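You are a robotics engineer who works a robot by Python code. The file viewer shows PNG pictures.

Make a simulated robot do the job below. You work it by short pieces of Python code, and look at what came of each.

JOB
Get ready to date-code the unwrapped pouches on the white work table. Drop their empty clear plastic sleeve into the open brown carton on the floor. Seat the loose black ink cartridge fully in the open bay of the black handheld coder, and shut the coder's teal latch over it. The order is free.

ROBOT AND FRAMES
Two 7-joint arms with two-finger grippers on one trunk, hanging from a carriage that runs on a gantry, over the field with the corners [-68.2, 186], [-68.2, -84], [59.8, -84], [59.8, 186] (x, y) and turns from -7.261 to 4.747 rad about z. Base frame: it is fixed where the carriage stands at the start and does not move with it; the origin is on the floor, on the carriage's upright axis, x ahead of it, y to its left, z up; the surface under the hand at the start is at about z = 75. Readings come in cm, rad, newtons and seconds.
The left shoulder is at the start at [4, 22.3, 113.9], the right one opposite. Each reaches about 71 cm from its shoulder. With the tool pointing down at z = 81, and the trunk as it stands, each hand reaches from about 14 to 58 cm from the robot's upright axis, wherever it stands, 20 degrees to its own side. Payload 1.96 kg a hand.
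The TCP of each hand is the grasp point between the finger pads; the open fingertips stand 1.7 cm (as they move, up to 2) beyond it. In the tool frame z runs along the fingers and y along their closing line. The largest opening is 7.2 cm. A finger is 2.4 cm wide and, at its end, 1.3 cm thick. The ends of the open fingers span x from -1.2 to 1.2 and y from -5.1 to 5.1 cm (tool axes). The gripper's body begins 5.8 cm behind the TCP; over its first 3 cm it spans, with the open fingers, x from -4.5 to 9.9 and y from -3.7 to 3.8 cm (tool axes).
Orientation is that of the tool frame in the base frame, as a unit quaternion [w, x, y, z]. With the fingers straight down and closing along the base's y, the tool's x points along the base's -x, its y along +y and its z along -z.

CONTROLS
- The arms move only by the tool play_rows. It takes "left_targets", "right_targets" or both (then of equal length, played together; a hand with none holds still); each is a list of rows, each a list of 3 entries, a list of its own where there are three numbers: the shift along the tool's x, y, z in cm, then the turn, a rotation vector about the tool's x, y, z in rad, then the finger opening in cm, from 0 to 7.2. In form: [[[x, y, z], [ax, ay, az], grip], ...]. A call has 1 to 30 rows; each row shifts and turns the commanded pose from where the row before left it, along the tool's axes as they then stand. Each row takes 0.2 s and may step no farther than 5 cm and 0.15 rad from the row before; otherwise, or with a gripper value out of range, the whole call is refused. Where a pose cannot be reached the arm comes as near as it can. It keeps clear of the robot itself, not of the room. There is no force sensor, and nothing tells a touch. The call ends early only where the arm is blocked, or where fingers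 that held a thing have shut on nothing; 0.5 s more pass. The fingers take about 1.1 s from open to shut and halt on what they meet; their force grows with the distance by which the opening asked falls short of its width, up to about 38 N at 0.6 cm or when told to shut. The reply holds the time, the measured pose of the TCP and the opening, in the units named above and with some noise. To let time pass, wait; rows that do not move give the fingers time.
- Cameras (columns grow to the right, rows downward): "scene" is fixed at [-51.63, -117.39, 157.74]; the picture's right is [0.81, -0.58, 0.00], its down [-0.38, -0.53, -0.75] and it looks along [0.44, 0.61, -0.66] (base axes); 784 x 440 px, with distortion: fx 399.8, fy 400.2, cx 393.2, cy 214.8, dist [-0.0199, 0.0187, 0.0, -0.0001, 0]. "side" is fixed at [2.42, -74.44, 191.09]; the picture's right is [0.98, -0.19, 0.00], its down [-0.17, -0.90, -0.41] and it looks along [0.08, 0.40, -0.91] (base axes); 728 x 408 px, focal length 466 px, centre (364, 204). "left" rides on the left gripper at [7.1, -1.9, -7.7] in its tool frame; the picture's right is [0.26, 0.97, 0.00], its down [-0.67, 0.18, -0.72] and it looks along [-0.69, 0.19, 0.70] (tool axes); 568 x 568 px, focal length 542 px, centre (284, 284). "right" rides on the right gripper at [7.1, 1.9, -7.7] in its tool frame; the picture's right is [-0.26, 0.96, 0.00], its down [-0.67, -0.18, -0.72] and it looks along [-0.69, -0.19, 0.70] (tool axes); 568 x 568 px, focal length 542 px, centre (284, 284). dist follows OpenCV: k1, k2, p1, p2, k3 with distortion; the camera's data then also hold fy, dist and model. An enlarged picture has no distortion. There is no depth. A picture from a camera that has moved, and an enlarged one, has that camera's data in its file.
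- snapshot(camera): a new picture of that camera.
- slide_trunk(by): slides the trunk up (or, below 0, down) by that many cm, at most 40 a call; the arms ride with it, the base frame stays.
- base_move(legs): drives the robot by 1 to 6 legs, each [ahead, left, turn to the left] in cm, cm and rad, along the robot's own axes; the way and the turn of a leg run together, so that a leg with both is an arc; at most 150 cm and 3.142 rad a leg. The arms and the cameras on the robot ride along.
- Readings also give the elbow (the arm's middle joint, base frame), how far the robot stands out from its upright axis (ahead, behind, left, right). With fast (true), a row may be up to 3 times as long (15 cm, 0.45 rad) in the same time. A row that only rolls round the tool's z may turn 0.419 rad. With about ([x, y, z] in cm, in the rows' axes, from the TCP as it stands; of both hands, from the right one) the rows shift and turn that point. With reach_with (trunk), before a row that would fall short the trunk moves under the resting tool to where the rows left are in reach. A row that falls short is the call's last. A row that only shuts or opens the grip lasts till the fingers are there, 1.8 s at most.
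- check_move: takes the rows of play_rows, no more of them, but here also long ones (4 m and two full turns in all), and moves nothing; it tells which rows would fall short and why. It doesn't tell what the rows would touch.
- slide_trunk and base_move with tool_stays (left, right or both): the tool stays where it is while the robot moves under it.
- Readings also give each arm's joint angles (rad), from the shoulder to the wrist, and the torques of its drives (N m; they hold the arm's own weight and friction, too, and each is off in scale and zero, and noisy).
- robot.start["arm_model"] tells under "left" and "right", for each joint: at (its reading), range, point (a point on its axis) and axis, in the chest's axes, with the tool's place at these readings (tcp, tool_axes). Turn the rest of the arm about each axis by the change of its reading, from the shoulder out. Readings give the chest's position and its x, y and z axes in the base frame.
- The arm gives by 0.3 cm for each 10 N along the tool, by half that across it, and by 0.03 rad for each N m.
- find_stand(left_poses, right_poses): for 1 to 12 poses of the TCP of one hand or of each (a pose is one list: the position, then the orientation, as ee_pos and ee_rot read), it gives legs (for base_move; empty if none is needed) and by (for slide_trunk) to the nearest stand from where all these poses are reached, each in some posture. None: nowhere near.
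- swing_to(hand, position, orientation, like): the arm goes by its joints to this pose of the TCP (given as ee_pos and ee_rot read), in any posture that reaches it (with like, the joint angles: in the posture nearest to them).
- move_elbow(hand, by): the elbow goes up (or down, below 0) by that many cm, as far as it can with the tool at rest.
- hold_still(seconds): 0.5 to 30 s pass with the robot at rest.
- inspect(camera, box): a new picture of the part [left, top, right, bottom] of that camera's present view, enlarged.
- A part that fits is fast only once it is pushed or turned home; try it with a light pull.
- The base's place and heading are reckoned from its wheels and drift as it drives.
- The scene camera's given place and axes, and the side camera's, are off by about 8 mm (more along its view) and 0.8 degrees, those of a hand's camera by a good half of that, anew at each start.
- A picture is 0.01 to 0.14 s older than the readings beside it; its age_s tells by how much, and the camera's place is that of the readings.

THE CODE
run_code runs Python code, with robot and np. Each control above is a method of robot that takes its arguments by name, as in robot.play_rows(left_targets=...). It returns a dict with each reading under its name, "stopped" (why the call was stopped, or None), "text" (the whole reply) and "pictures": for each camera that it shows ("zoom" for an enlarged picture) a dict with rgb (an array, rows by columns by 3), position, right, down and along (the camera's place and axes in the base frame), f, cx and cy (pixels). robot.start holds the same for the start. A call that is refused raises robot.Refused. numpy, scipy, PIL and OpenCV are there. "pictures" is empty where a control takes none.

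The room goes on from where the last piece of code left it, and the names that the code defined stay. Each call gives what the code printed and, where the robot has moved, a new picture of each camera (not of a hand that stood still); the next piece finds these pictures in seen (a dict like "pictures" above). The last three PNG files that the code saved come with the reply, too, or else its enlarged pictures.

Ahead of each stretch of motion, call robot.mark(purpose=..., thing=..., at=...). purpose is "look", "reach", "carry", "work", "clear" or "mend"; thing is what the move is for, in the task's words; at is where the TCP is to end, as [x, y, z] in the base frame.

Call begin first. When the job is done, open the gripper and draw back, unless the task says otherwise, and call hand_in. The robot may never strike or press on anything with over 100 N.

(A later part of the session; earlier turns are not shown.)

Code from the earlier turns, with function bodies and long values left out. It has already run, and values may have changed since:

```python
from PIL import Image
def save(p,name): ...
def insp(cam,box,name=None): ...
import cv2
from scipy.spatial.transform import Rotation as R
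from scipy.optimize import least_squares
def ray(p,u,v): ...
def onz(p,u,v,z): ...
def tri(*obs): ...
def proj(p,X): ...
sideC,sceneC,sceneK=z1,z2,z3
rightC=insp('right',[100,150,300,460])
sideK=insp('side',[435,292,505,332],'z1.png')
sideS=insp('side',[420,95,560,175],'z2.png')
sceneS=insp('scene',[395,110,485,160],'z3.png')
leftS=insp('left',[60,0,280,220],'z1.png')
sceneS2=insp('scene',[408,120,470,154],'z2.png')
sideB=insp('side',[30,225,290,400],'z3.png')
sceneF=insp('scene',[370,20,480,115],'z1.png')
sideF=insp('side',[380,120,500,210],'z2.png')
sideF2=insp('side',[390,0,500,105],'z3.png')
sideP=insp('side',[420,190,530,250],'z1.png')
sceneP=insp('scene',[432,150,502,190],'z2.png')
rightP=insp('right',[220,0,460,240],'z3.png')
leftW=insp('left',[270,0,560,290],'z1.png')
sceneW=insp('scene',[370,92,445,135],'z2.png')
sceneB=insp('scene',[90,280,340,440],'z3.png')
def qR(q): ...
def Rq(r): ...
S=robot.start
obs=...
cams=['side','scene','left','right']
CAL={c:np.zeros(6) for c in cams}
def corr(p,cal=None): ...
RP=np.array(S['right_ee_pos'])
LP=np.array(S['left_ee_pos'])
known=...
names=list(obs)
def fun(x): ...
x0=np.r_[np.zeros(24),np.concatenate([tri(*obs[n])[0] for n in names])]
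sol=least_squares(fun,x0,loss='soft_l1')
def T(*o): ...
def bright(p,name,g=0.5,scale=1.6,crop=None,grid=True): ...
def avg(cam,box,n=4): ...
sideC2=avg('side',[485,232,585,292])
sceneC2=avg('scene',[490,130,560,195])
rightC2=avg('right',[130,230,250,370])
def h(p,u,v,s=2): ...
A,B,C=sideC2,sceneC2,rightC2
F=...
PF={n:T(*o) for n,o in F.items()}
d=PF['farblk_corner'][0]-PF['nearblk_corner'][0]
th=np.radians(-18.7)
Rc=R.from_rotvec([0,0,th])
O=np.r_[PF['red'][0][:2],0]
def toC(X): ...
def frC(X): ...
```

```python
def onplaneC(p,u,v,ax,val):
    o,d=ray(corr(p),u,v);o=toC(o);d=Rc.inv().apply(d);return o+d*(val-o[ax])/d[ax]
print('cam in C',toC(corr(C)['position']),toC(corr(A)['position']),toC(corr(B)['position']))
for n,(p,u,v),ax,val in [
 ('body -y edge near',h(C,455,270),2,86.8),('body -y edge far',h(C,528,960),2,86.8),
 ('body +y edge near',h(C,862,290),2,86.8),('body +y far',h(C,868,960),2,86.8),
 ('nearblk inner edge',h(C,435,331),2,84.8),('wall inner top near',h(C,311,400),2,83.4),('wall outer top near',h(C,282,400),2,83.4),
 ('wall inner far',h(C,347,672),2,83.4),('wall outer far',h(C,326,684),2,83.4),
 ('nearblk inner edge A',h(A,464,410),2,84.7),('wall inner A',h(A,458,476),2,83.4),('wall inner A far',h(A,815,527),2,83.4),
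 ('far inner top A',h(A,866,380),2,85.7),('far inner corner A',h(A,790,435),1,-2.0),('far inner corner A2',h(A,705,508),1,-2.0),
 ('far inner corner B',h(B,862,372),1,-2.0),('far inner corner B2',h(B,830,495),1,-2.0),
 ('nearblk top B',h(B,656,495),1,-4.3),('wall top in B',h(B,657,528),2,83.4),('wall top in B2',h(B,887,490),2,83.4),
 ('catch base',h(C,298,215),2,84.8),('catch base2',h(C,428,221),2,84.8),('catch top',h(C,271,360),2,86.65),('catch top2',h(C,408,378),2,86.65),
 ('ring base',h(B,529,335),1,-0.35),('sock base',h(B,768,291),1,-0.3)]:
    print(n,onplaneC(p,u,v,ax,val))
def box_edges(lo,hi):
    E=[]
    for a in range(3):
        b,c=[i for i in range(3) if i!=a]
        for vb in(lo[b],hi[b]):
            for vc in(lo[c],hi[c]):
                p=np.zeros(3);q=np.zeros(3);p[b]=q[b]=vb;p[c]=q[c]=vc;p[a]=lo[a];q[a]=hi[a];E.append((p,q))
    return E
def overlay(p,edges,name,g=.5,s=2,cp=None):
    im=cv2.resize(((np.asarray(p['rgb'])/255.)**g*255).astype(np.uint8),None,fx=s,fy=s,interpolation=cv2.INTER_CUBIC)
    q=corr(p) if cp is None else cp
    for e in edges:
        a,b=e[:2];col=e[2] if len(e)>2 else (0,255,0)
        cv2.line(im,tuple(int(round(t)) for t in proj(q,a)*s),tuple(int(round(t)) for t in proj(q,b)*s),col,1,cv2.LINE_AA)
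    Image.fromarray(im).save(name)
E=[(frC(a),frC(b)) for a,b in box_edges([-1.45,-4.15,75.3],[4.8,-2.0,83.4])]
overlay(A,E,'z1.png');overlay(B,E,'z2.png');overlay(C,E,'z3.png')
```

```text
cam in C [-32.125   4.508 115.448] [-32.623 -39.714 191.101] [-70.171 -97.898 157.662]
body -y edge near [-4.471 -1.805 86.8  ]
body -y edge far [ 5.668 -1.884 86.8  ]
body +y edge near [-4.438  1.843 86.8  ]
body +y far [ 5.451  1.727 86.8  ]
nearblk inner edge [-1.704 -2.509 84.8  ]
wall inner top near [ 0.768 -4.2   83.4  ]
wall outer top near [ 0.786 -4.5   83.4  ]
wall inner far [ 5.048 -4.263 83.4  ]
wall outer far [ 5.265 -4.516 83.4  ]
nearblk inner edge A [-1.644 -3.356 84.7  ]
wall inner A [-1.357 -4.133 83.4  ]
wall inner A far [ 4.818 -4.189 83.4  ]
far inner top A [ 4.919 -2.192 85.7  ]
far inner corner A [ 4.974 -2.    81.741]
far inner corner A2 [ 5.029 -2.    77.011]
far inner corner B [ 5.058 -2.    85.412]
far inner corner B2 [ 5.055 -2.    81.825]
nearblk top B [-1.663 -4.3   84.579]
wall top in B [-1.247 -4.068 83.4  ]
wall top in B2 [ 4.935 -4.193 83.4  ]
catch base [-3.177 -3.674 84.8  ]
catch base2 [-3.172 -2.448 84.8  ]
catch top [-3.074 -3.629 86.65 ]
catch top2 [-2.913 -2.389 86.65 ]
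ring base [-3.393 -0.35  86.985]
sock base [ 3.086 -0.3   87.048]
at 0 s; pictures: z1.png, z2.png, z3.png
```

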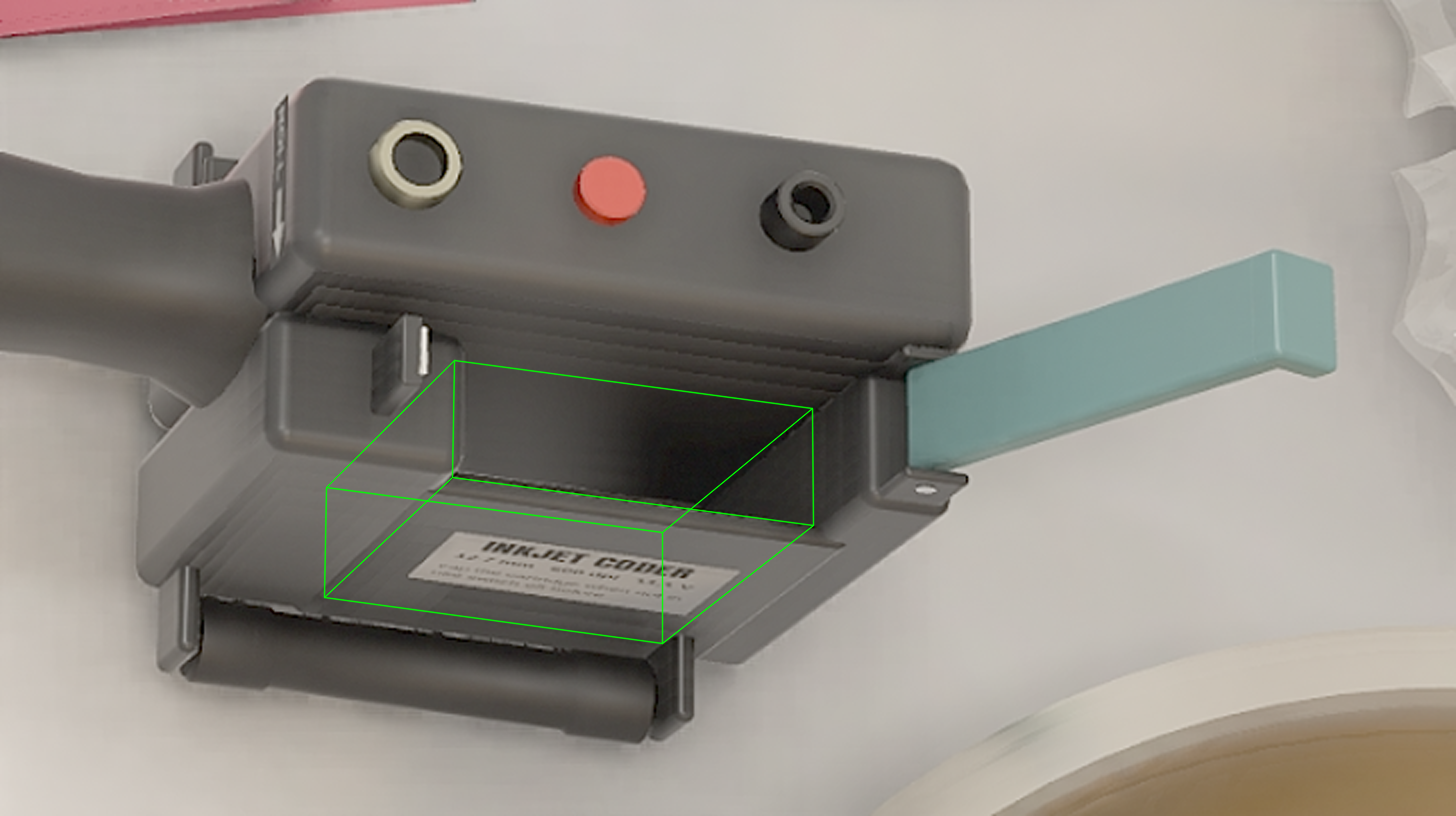

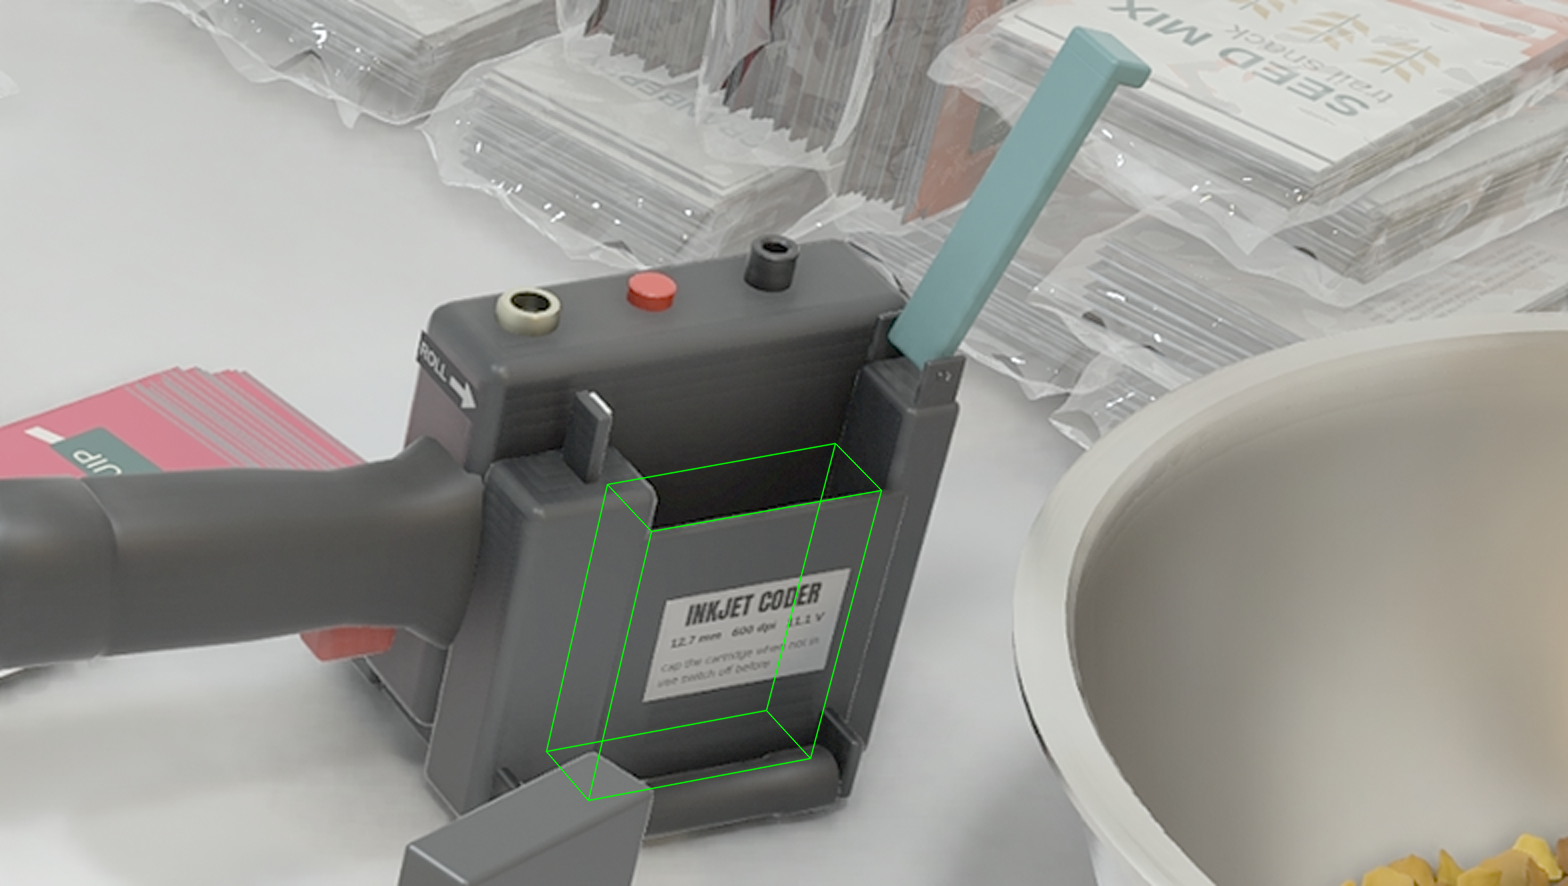

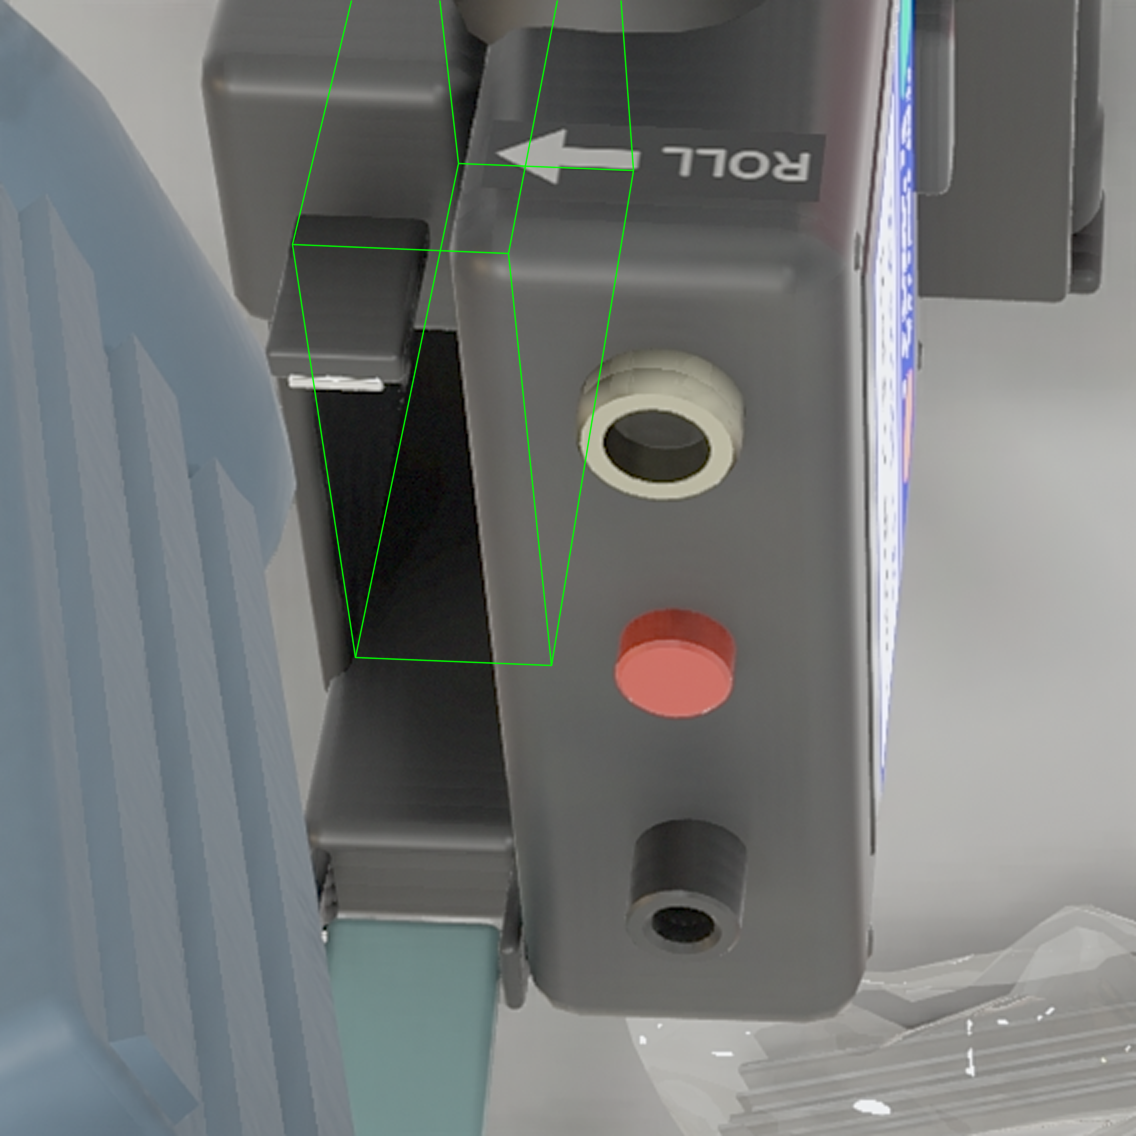

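```python
DOWN=qR([0,0,1,0])
def ori(yaw,pitch=0,roll=0): return R.from_rotvec([0,0,np.radians(yaw)])*R.from_rotvec([0,np.radians(pitch),0])*R.from_rotvec([np.radians(roll),0,0])*DOWN
def pose(p,r): return [float(t) for t in list(p)+Rq(r)]
rp=[pose([29.85,-58.95,85.5],ori(0)),pose([29.85,-58.95,100],ori(0)),pose(frC([1.68,-3.05,100]),ori(-18.7)),pose(frC([1.68,-3.05,87.5]),ori(-18.7)),pose(frC([12,-3.05,94]),ori(-18.7)),pose(frC([12,-3.05,99]),ori(-18.7))]
lp=[pose([38,-10,77],ori(0)),pose([38,-10,77],ori(-90))]
for kw in(dict(right_poses=rp),dict(right_poses=rp,left_poses=lp)):
    try: print(robot.find_stand(**kw)['text'])
    except Exception as e: print(e)
AM=S['arm_model']
def fk(hand,q):
    m=AM[hand];Rm=np.eye(3);t=np.zeros(3);pts=[]
    for i in range(7):
        p=np.array(m['point'][i]);a=np.array(m['axis'][i]);pts.append(Rm@p+t)
        Ri=R.from_rotvec(a/np.linalg.norm(a)*(q[i]-m['at'][i])).as_matrix()
        t=Rm@(p-Ri@p)+t;Rm=Rm@Ri
    return Rm@np.array(m['tcp'])+t,Rm@np.array(m['tool_axes']).T,np.array(pts)
def ik(hand,p,r,chest,q0):
    m=AM[hand];lo,hi=np.array(m['range']).T
    def f(q):
        a,M,_=fk(hand,q)
        return np.r_[(a+chest-p)*10,R.from_matrix(M@r.as_matrix().T).as_rotvec()*200,(q-q0)*.3,((q-(lo+hi)/2)/((hi-lo)/2))**5]
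    s=least_squares(f,np.clip(q0,lo+.01,hi-.01),bounds=(lo,hi))
    return s.x,np.linalg.norm(s.fun[:6])/10,min(np.min(s.x-lo),np.min(hi-s.x))
for ch in([0,0,114],[8,-12,114],[8,-22,114],[8,-22,106]):
    print(ch);q=np.array(S['right_joint angles'])
    for p in rp:
        q,e,mg=ik('right',np.array(p[:3]),qR(p[3:]),np.array(ch),q);print('  ',q,round(e,2),round(mg,2),fk('right',q)[2][3]+ch)
    q=np.array(S['left_joint angles'])
    for p in lp:
        q,e,mg=ik('left',np.array(p[:3]),qR(p[3:]),np.array(ch),q);print(' L',q,round(e,2),round(mg,2),fk('left',q)[2][3]+ch)
print(T((sideS,469,296),(sceneS2,771,214)),T((sideS,423,115),(sceneS2,552,59)))
for uv in[(42,215),(272,378),(97,191),(310,355),(135,193),(330,355)]: print(uv,onz(corr(sceneS2),*uv,75.2),onz(corr(sceneS2),*uv,76.2))
```

```text
legs: [[15.0, -15.0, 0.0]]
by: 0.0
legs: [[15.0, -15.0, 0.0]]
by: 0.0
[0, 0, 114]
   [ 2.064  0.729 -0.735  1.235 -0.471 -0.667 -0.631] 0.0 0.9 [ 21.007 -41.007 120.813]
   [ 2.386  0.547 -1.082  1.269 -0.769 -0.909 -0.459] 0.0 0.58 [ 19.329 -37.92  128.382]
   [ 2.091  0.526 -0.397  0.744 -0.346 -1.257  0.017] 0.0 0.71 [ 24.357 -36.276 122.727]
   [ 1.753  0.571 -0.248  0.644 -0.306 -1.061 -0.006] 0.0 0.61 [ 25.687 -36.927 115.255]
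   [ 1.634  0.543 -0.033  0.207  0.    -1.229 -0.218] 5.88 0.17 [ 26.399 -35.804 112.648]
   [ 1.734  0.538 -0.084  0.207  0.    -1.314 -0.218] 5.84 0.17 [ 26.416 -35.814 114.9  ]
 L [ 0.765 -0.401  2.554  0.692  1.005  1.387 -1.451] 1.39 0.0 [21.86  10.672 98.73 ]
 L [ 0.775 -0.401  2.547  0.68   1.022  1.374 -3.002] 1.39 0.0 [22.011 10.656 98.92 ]
[8, -12, 114]
   [ 2.186  0.385 -0.928  2.034 -0.562 -0.183 -0.747] 0.0 0.48 [ 31.998 -46.122 126.098]
   [ 2.389  0.057 -1.355  2.098 -0.895 -0.565 -0.694] 0.0 0.42 [ 30.119 -38.468 132.461]
   [ 2.417 -0.007 -0.759  1.704 -0.677 -0.746  0.211] 0.0 0.39 [ 30.781 -35.989 132.195]
   [ 2.137  0.117 -0.58   1.673 -0.479 -0.473  0.133] 0.0 0.52 [ 34.932 -38.81  125.842]
   [ 2.06   0.308 -0.42   1.029 -0.424 -0.978  0.22 ] 0.0 0.71 [ 34.808 -43.249 123.27 ]
   [ 2.165  0.299 -0.446  1.023 -0.461 -1.083  0.248] 0.0 0.7 [ 33.737 -43.101 125.673]
 L [ 1.61  -0.055  0.939  1.675  0.937  0.022  0.139] 0.0 0.35 [ 37.938   6.6   113.388]
 L [ 1.608 -0.054  0.942  1.674  0.939  0.024 -1.434] 0.0 0.35 [ 37.942   6.632 113.343]
[8, -22, 114]
   [ 2.204  0.126 -0.751  2.346 -0.519  0.028 -0.599] 0.0 0.17 [ 33.846 -49.42  127.526]
   [ 2.644 -0.223 -1.061  2.445 -0.632 -0.525 -0.632] 0.0 0.07 [ 25.572 -40.874 136.158]
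   [ 2.621 -0.037 -0.304  1.901 -0.244 -0.733  0.243] 0.0 0.35 [ 27.258 -44.129 135.305]
   [ 2.276  0.118 -0.142  1.854 -0.035 -0.417  0.159] 0.0 0.52 [ 33.441 -47.726 128.665]
   [ 2.198  0.178 -0.12   1.316  0.01  -0.871  0.105] 0.0 0.58 [ 34.33  -49.209 126.795]
   [ 2.311  0.177 -0.107  1.317  0.07  -0.979  0.066] 0.0 0.58 [ 32.767 -49.145 129.222]
 L [1.767 0.181 0.682 1.937 0.705 0.086 0.054] 0.0 0.58 [ 37.868   3.238 116.942]
 L [ 1.81   0.125  0.611  1.944  0.622  0.065 -1.48 ] 0.0 0.53 [ 37.849   1.945 117.957]
[8, -22, 106]
   [ 2.475 -0.057 -0.928  2.447 -0.568 -0.248 -0.638] 0.0 0.07 [ 29.464 -45.005 125.525]
   [ 2.721 -0.385 -1.272  2.334 -0.847 -0.856 -0.545] 0.0 0.02 [ 23.017 -36.93  128.616]
   [ 2.731 -0.159 -0.487  1.797 -0.581 -0.959  0.415] 0.0 0.24 [ 24.594 -41.427 128.804]
   [ 2.509  0.009 -0.255  1.91  -0.174 -0.607  0.214] 0.0 0.41 [ 29.558 -45.206 125.432]
   [ 2.358  0.125 -0.221  1.297 -0.137 -1.052  0.202] 0.0 0.53 [ 32.106 -48.131 122.357]
   [ 2.433  0.122 -0.227  1.234 -0.152 -1.189  0.217] 0.0 0.52 [ 30.827 -48.06  123.83 ]
 L [ 2.026  0.248  0.769  2.123  0.78  -0.063  0.145] 0.0 0.39 [ 35.989   4.799 115.521]
 L [ 2.061  0.212  0.719  2.127  0.717 -0.075 -1.408] 0.0 0.39 [ 35.791   3.952 116.347]
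(array([ 55.642, -16.887,  75.692]), array([0.037, 0.037])) (array([56.754, -4.942, 75.697]), array([0.07, 0.07]))
(42, 215) [37.008 -2.737 75.2  ] [35.932 -4.128 76.2  ]
(272, 378) [ 36.808 -14.837  75.2  ] [ 35.735 -16.082  76.2  ]
(97, 191) [39.406 -2.529 75.2  ] [38.301 -3.924 76.2  ]
(310, 355) [ 38.623 -14.462  75.2  ] [ 37.527 -15.712  76.2  ]
(135, 193) [40.338 -3.349 75.2  ] [39.221 -4.733 76.2  ]
(330, 355) [ 39.13  -14.821  75.2  ] [ 38.028 -16.066  76.2  ]
at 0 s; pictures: scene, side
```

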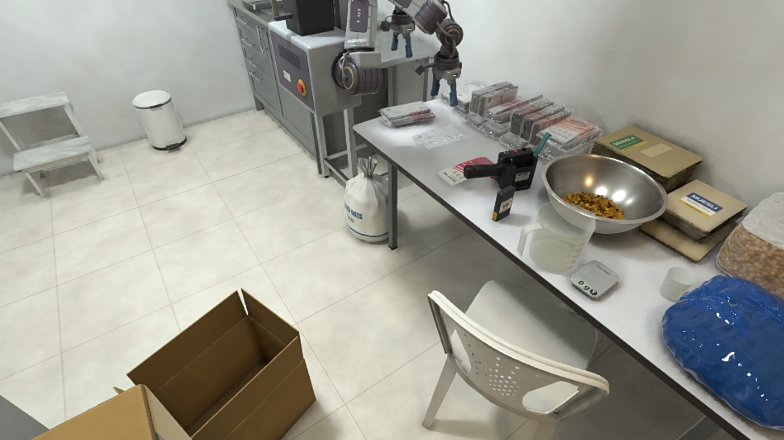

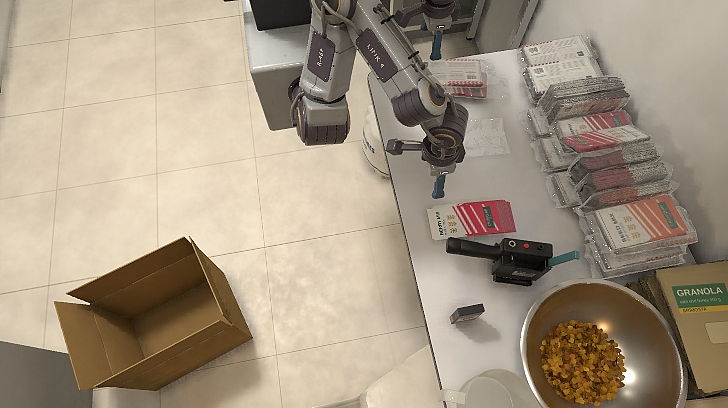

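```python
robot.mark(purpose='reach',thing='black ink cartridge',at=[29.85,-58.95,86.1])
r=robot.base_move(legs=[[8,-14,0]])
print(r['text'])
```

```text
time_s: 1.7
left_ee_pos: [39.11, -18.1, 111.54]
left_ee_rot: [-0.001, -0.004, 1.0, -0.001]
left_gripper_width: 7.21
left_joint angles: [2.613, -0.129, 1.178, 1.534, 1.012, -1.047, 0.194]
left_joint torques: [7.66, 6.96, 2.54, -4.92, 0.08, 0.09, 0.08]
left_elbow: [25.85, 2.06, 135.18]
right_ee_pos: [32.68, -48.85, 107.84]
right_ee_rot: [0.0, -0.004, 1.0, 0.0]
right_gripper_width: 7.18
right_joint angles: [2.96, -0.321, -0.892, 2.327, -0.55, -0.874, -0.447]
right_joint torques: [5.45, -1.56, -1.58, -4.37, 0.01, -0.04, 0.03]
right_elbow: [18.59, -30.33, 138.33]
trunk travel left (down, up): [-46.2, 37.8]
robot x, y, heading: [8.14, -14.44, 0.012]
stands out: [35.4, 9.4, 27.9, 39.8]
chest position: [8.17, -14.49, 113.82]
chest axes: [[1.0, 0.0084, 0.0002], [-0.0084, 1.0, -0.0003], [-0.0002, 0.0003, 1.0]]
at 2 s; pictures: scene, right, left, side
```

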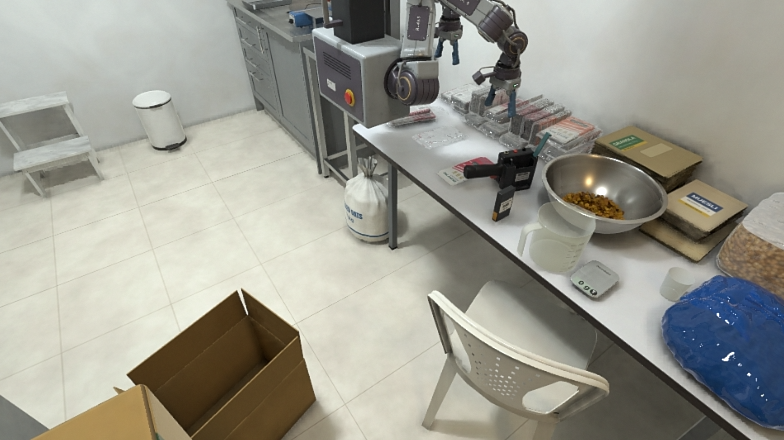

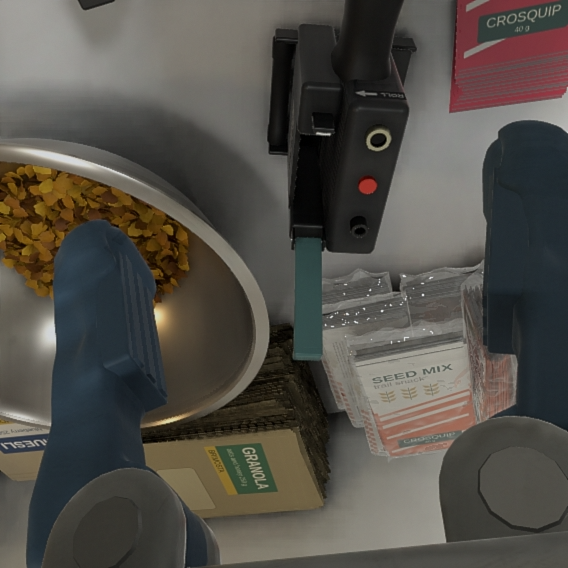

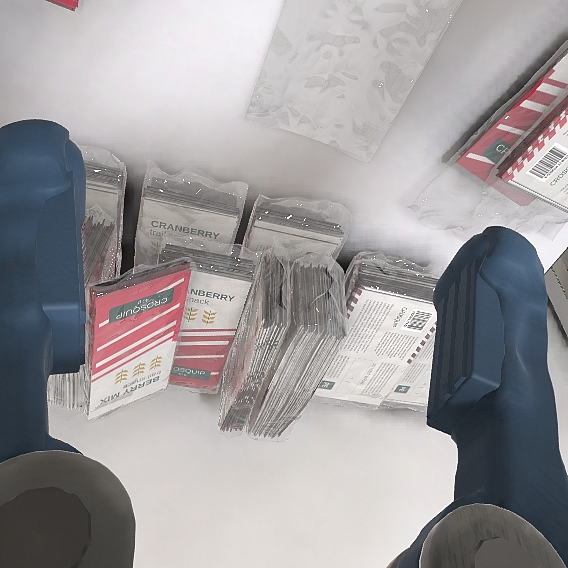

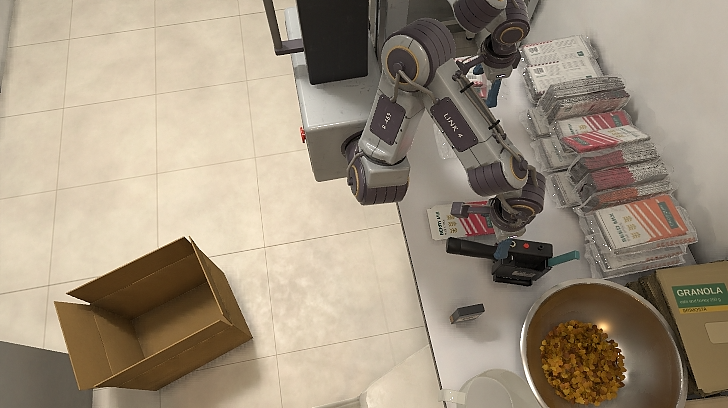

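```python
rightC3=avg('right',[250,70,440,260]); bright(rightC3,'z1.png',.45,2)
sceneF3=avg('scene',[430,15,540,125]); bright(sceneF3,'z2.png',.8,2)
sideF3=avg('side',[470,185,570,245]); bright(sideF3,'z3.png',.8,2)
for n in('ring','red','sock','catch_white','latch_base_L','latch_base_R'): print(n,proj(corr(rightC3),PF[n][0])*2)
def state(n=6):
    rs=[robot.snapshot(camera='side') for i in range(n)]
    out={}
    for hnd in('left','right'):
        out[hnd]=(np.mean([q[hnd+'_ee_pos'] for q in rs],0),R.concatenate([qR(q[hnd+'_ee_rot']) for q in rs]).mean(),np.mean([q[hnd+'_gripper_width'] for q in rs]))
        out[hnd+'_tq']=np.mean([q[hnd+'_joint torques'] for q in rs],0);out[hnd+'_q']=np.mean([q[hnd+'_joint angles'] for q in rs],0)
        out[hnd+'_sd']=np.std([q[hnd+'_ee_pos'] for q in rs],0)
    return out
print(robot.snapshot(camera='side').keys())
try:
    st1=state();print(st1)
except Exception as e: print(repr(e))
```

```text
ring [786.575 414.681]
red [721.13  692.463]
sock [672.916 959.816]
catch_white [457.002 376.577]
latch_base_L [ 440.936 1004.666]
latch_base_R [295.51  998.296]
dict_keys(['stopped', 'text', 'taken', 'pictures'])
KeyError('left_ee_pos')
at 2 s; pictures: z1.png, z2.png, z3.png
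```

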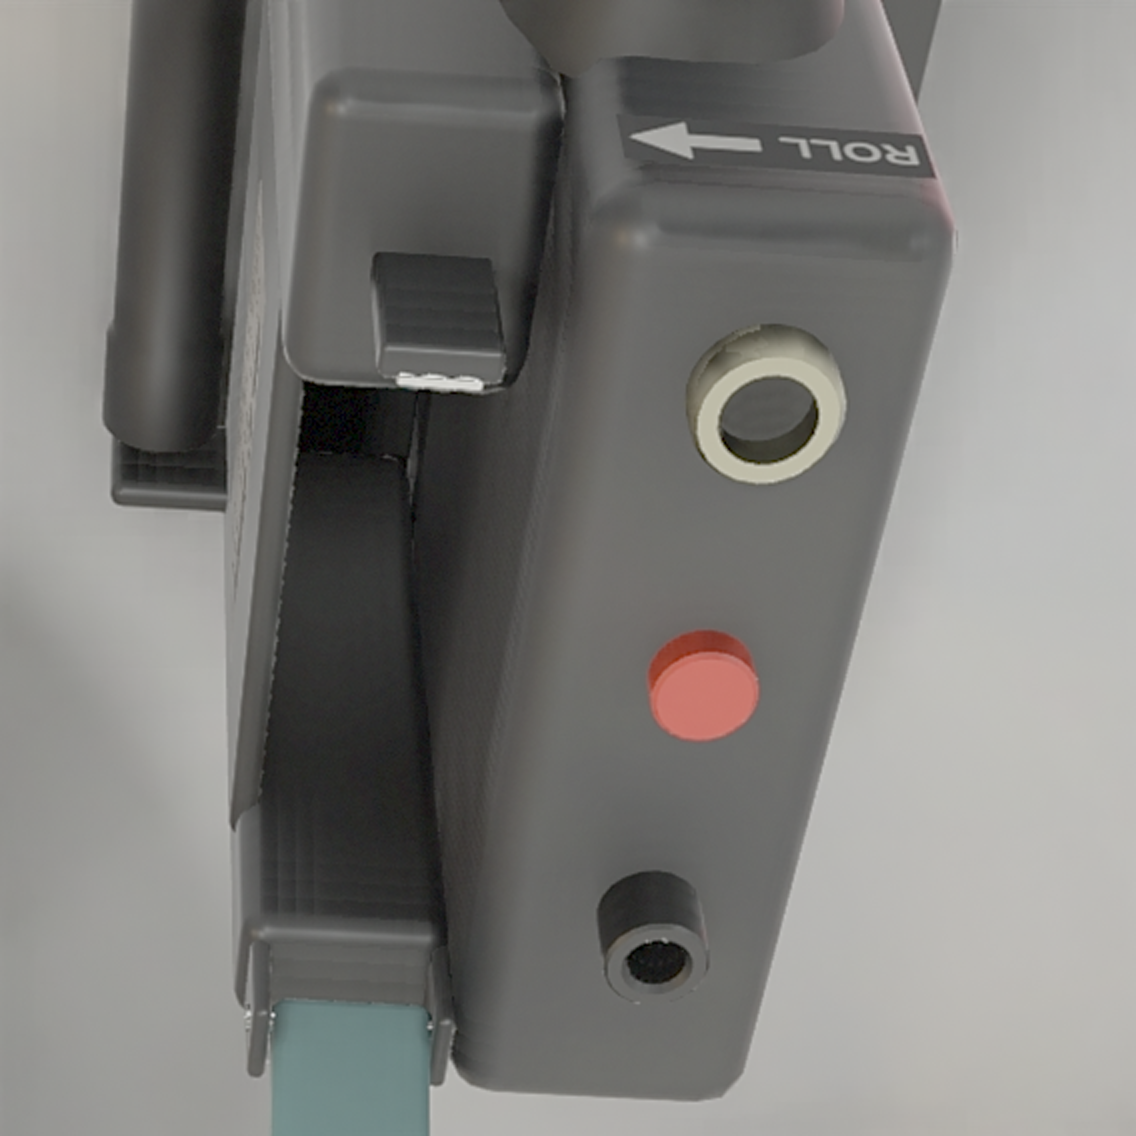

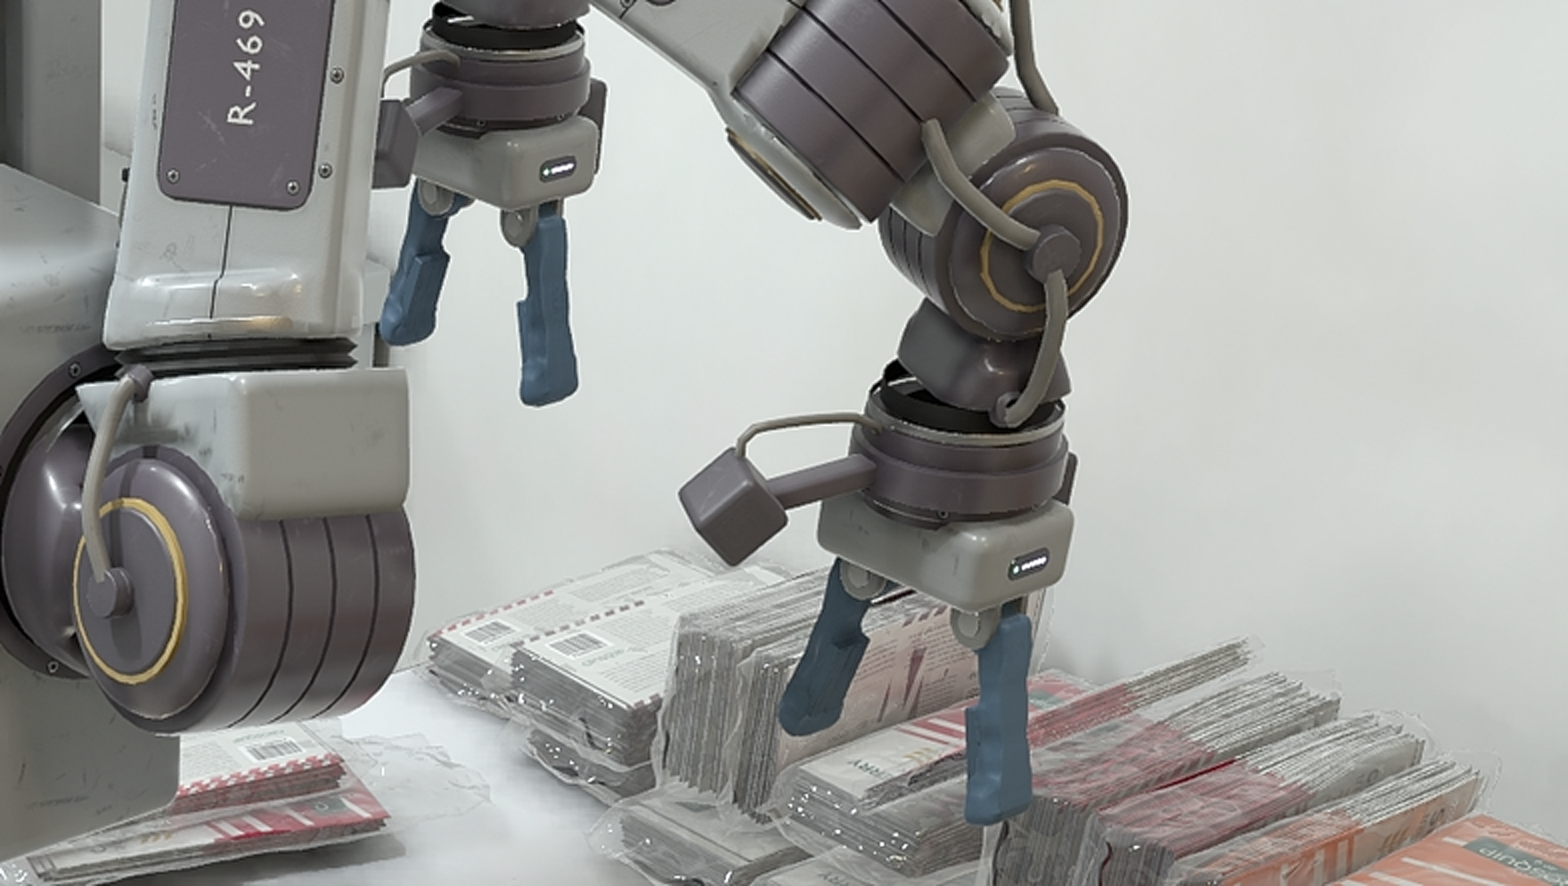

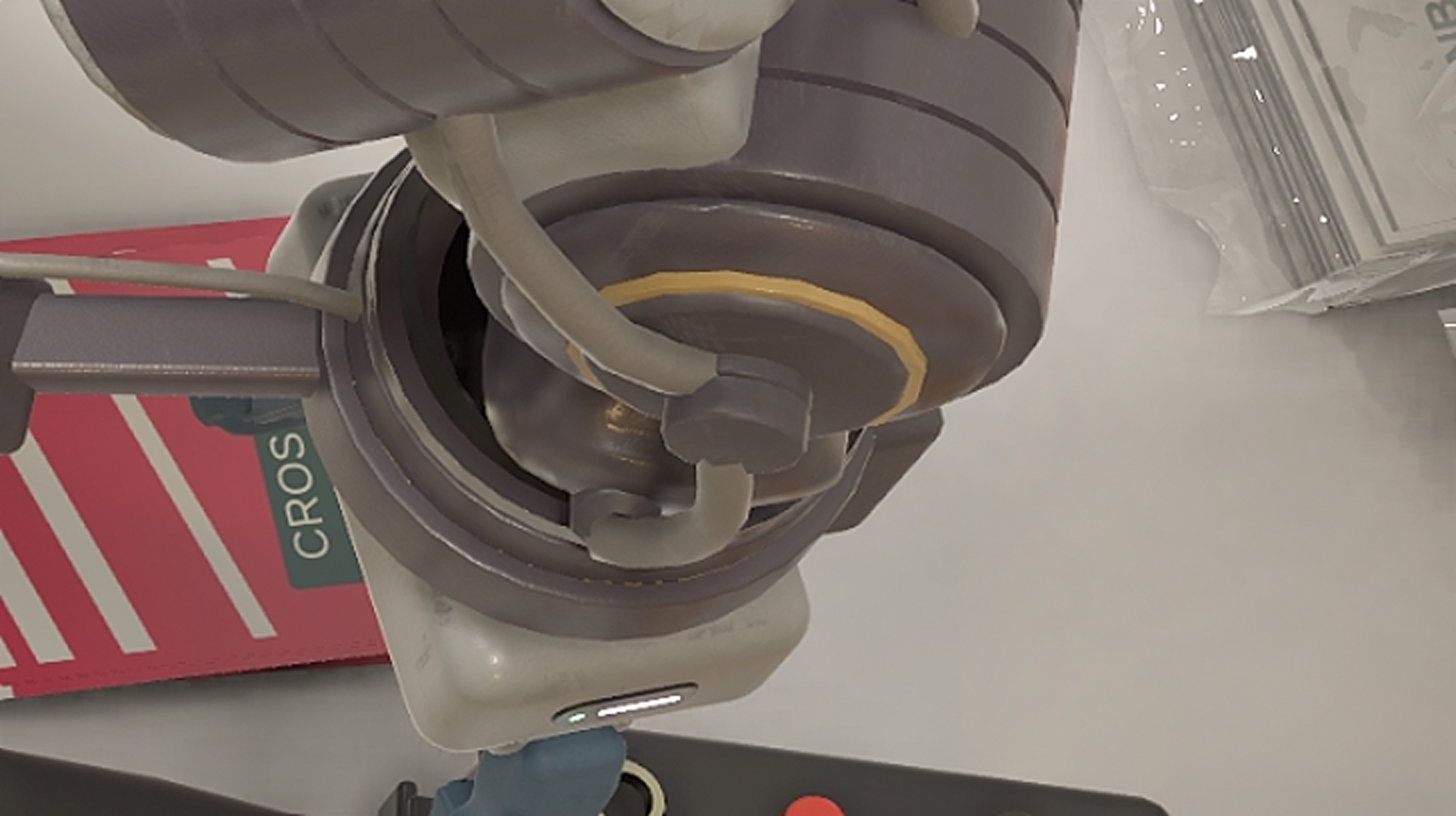

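```python
led=T(h(sceneF3,1017,569),h(sideF3,576,718));print(led, qR(r['right_ee_rot']).inv().apply(led[0]-r['right_ee_pos']), DOWN.inv().apply(T(*obs['ledR'])[0]-RP))
print('floor',onplaneC(*h(rightC3,350,455),0,5.0))
CMD={hd:[np.array(r[hd+'_ee_pos'],float),qR(r[hd+'_ee_rot']),7.2] for hd in('left','right')}
LAST=r
from scipy.interpolate import PchipInterpolator
from scipy.spatial.transform import Slerp
def plan(hd,wps,v=3.0,w=0.11,nmin=2,ease=True):
    """wps: list of (pos,rot,grip); returns list of absolute poses along a smooth path"""
    p0,r0,g0=CMD[hd]
    P=[p0];Rs=[r0];G=[g0]
    for p,rr,g in wps:
        P.append(np.array(p,float));Rs.append(Rs[-1] if rr is None else rr);G.append(G[-1] if g is None else g)
    s=np.r_[0,np.cumsum([max(np.linalg.norm(P[i+1]-P[i])/v,(Rs[i].inv()*Rs[i+1]).magnitude()/w,1e-3) for i in range(len(P)-1)])]
    n=max(nmin,int(np.ceil(s[-1]*(1.25 if ease else 1))))
    t=np.arange(1,n+1)/n
    if ease: t=0.4*t+0.6*(3*t**2-2*t**3)
    t=np.clip(t*s[-1],0,s[-1])
    pp=PchipInterpolator(s,np.array(P))(t);rr=Slerp(s,R.concatenate(Rs))(t);gg=np.interp(t,s,G)
    return [(pp[i],rr[i],float(gg[i])) for i in range(n)]
def torows(hd,poses):
    p,rr,_=CMD[hd];rows=[]
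    for q,r2,g in poses:
        rows.append([[float(t) for t in rr.inv().apply(q-p)],[float(t) for t in (rr.inv()*r2).as_rotvec()],float(np.clip(g,0,7.2))]);p,rr=q,r2
    return rows
def report(r,hd):
    e=(qR(r[hd+'_ee_rot'])*DOWN.inv()).as_euler('ZYX',degrees=True)
    print(hd,'t',r['time_s'],'stopped',r['stopped'],'pos',r[hd+'_ee_pos'],'err',np.array(r[hd+'_ee_pos'])-CMD[hd][0],'ypr',e,'grip',r[hd+'_gripper_width'],'\n   q',r[hd+'_joint angles'],'tq',r[hd+'_joint torques'])
def play(hd,poses):
    global LAST
    rows=torows(hd,poses)
    r=robot.play_rows(**{hd+'_targets':rows})
    CMD[hd]=list(poses[-1]);LAST=r;report(r,hd)
    if r['stopped']: print(r['text'])
    return r
def check(hd,poses): print(len(poses),'rows:',robot.check_move(**{hd+'_targets':torows(hd,poses)})['text'])
ps=plan('right',[([30.2,-57.6,96],ori(0),5.0),([29.85,-58.95,89.8],None,4.2)])
check('right',ps)
```

```text
(array([ 32.021, -52.532, 115.051]), array([0.007, 0.007])) [ 0.689 -3.676 -7.211] [ 0.496 -3.485 -7.024]
floor [ 5.    -2.971 75.23 ]
9 rows: every row is in reach
at 2 s; pictures: scene, side
```

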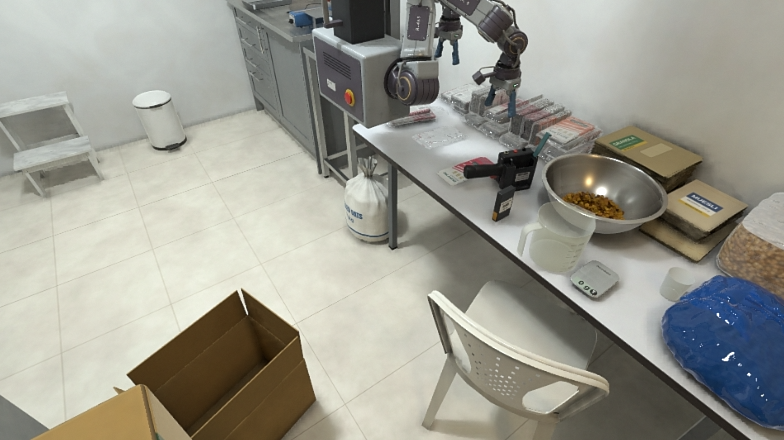

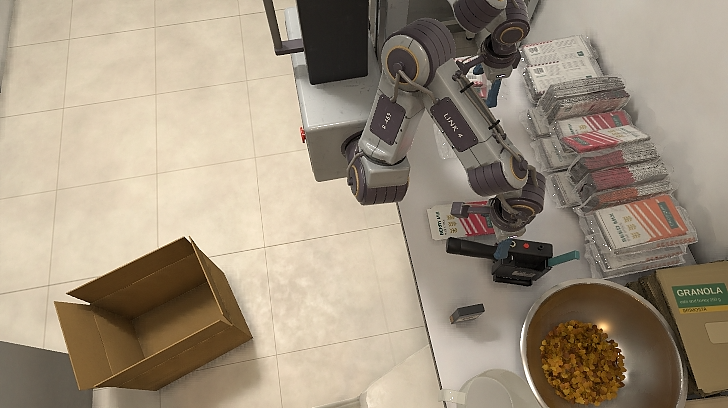

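```python
OFF=np.array([.15,.18,0])
ps=plan('right',[(np.array([30.2,-57.6,96])+OFF,ori(0),5.0),(np.array([29.85,-58.95,89.8])+OFF,None,4.2)])
r=play('right',ps)
rK=avg('right',[0,0,568,568],2)
sceneG=avg('scene',[470,140,545,225]); bright(sceneG,'z2.png',.7,2)
sideG=avg('side',[435,270,515,335]); bright(sideG,'z3.png',.7,2)
KE=box_edges([26.85,-59.9,75.1],[32.85,-58.0,85.8])
overlay(rK,[(a+OFF,b+OFF) for a,b in KE],'z1.png',.7)
```

```text
right t 4.0 stopped None pos [29.85, -58.84, 89.54] err [-0.15 -0.07 -0.26] ypr [-0.115  0.114 -0.115] grip 4.2 
   q [2.382, 0.279, -0.962, 2.201, -0.48, -0.237, -0.778] tq [7.17, -5.16, -2.05, -1.38, 0.02, -0.01, -0.03]
at 4 s; pictures: scene, right, side, z2.png, z3.png, z1.png
```

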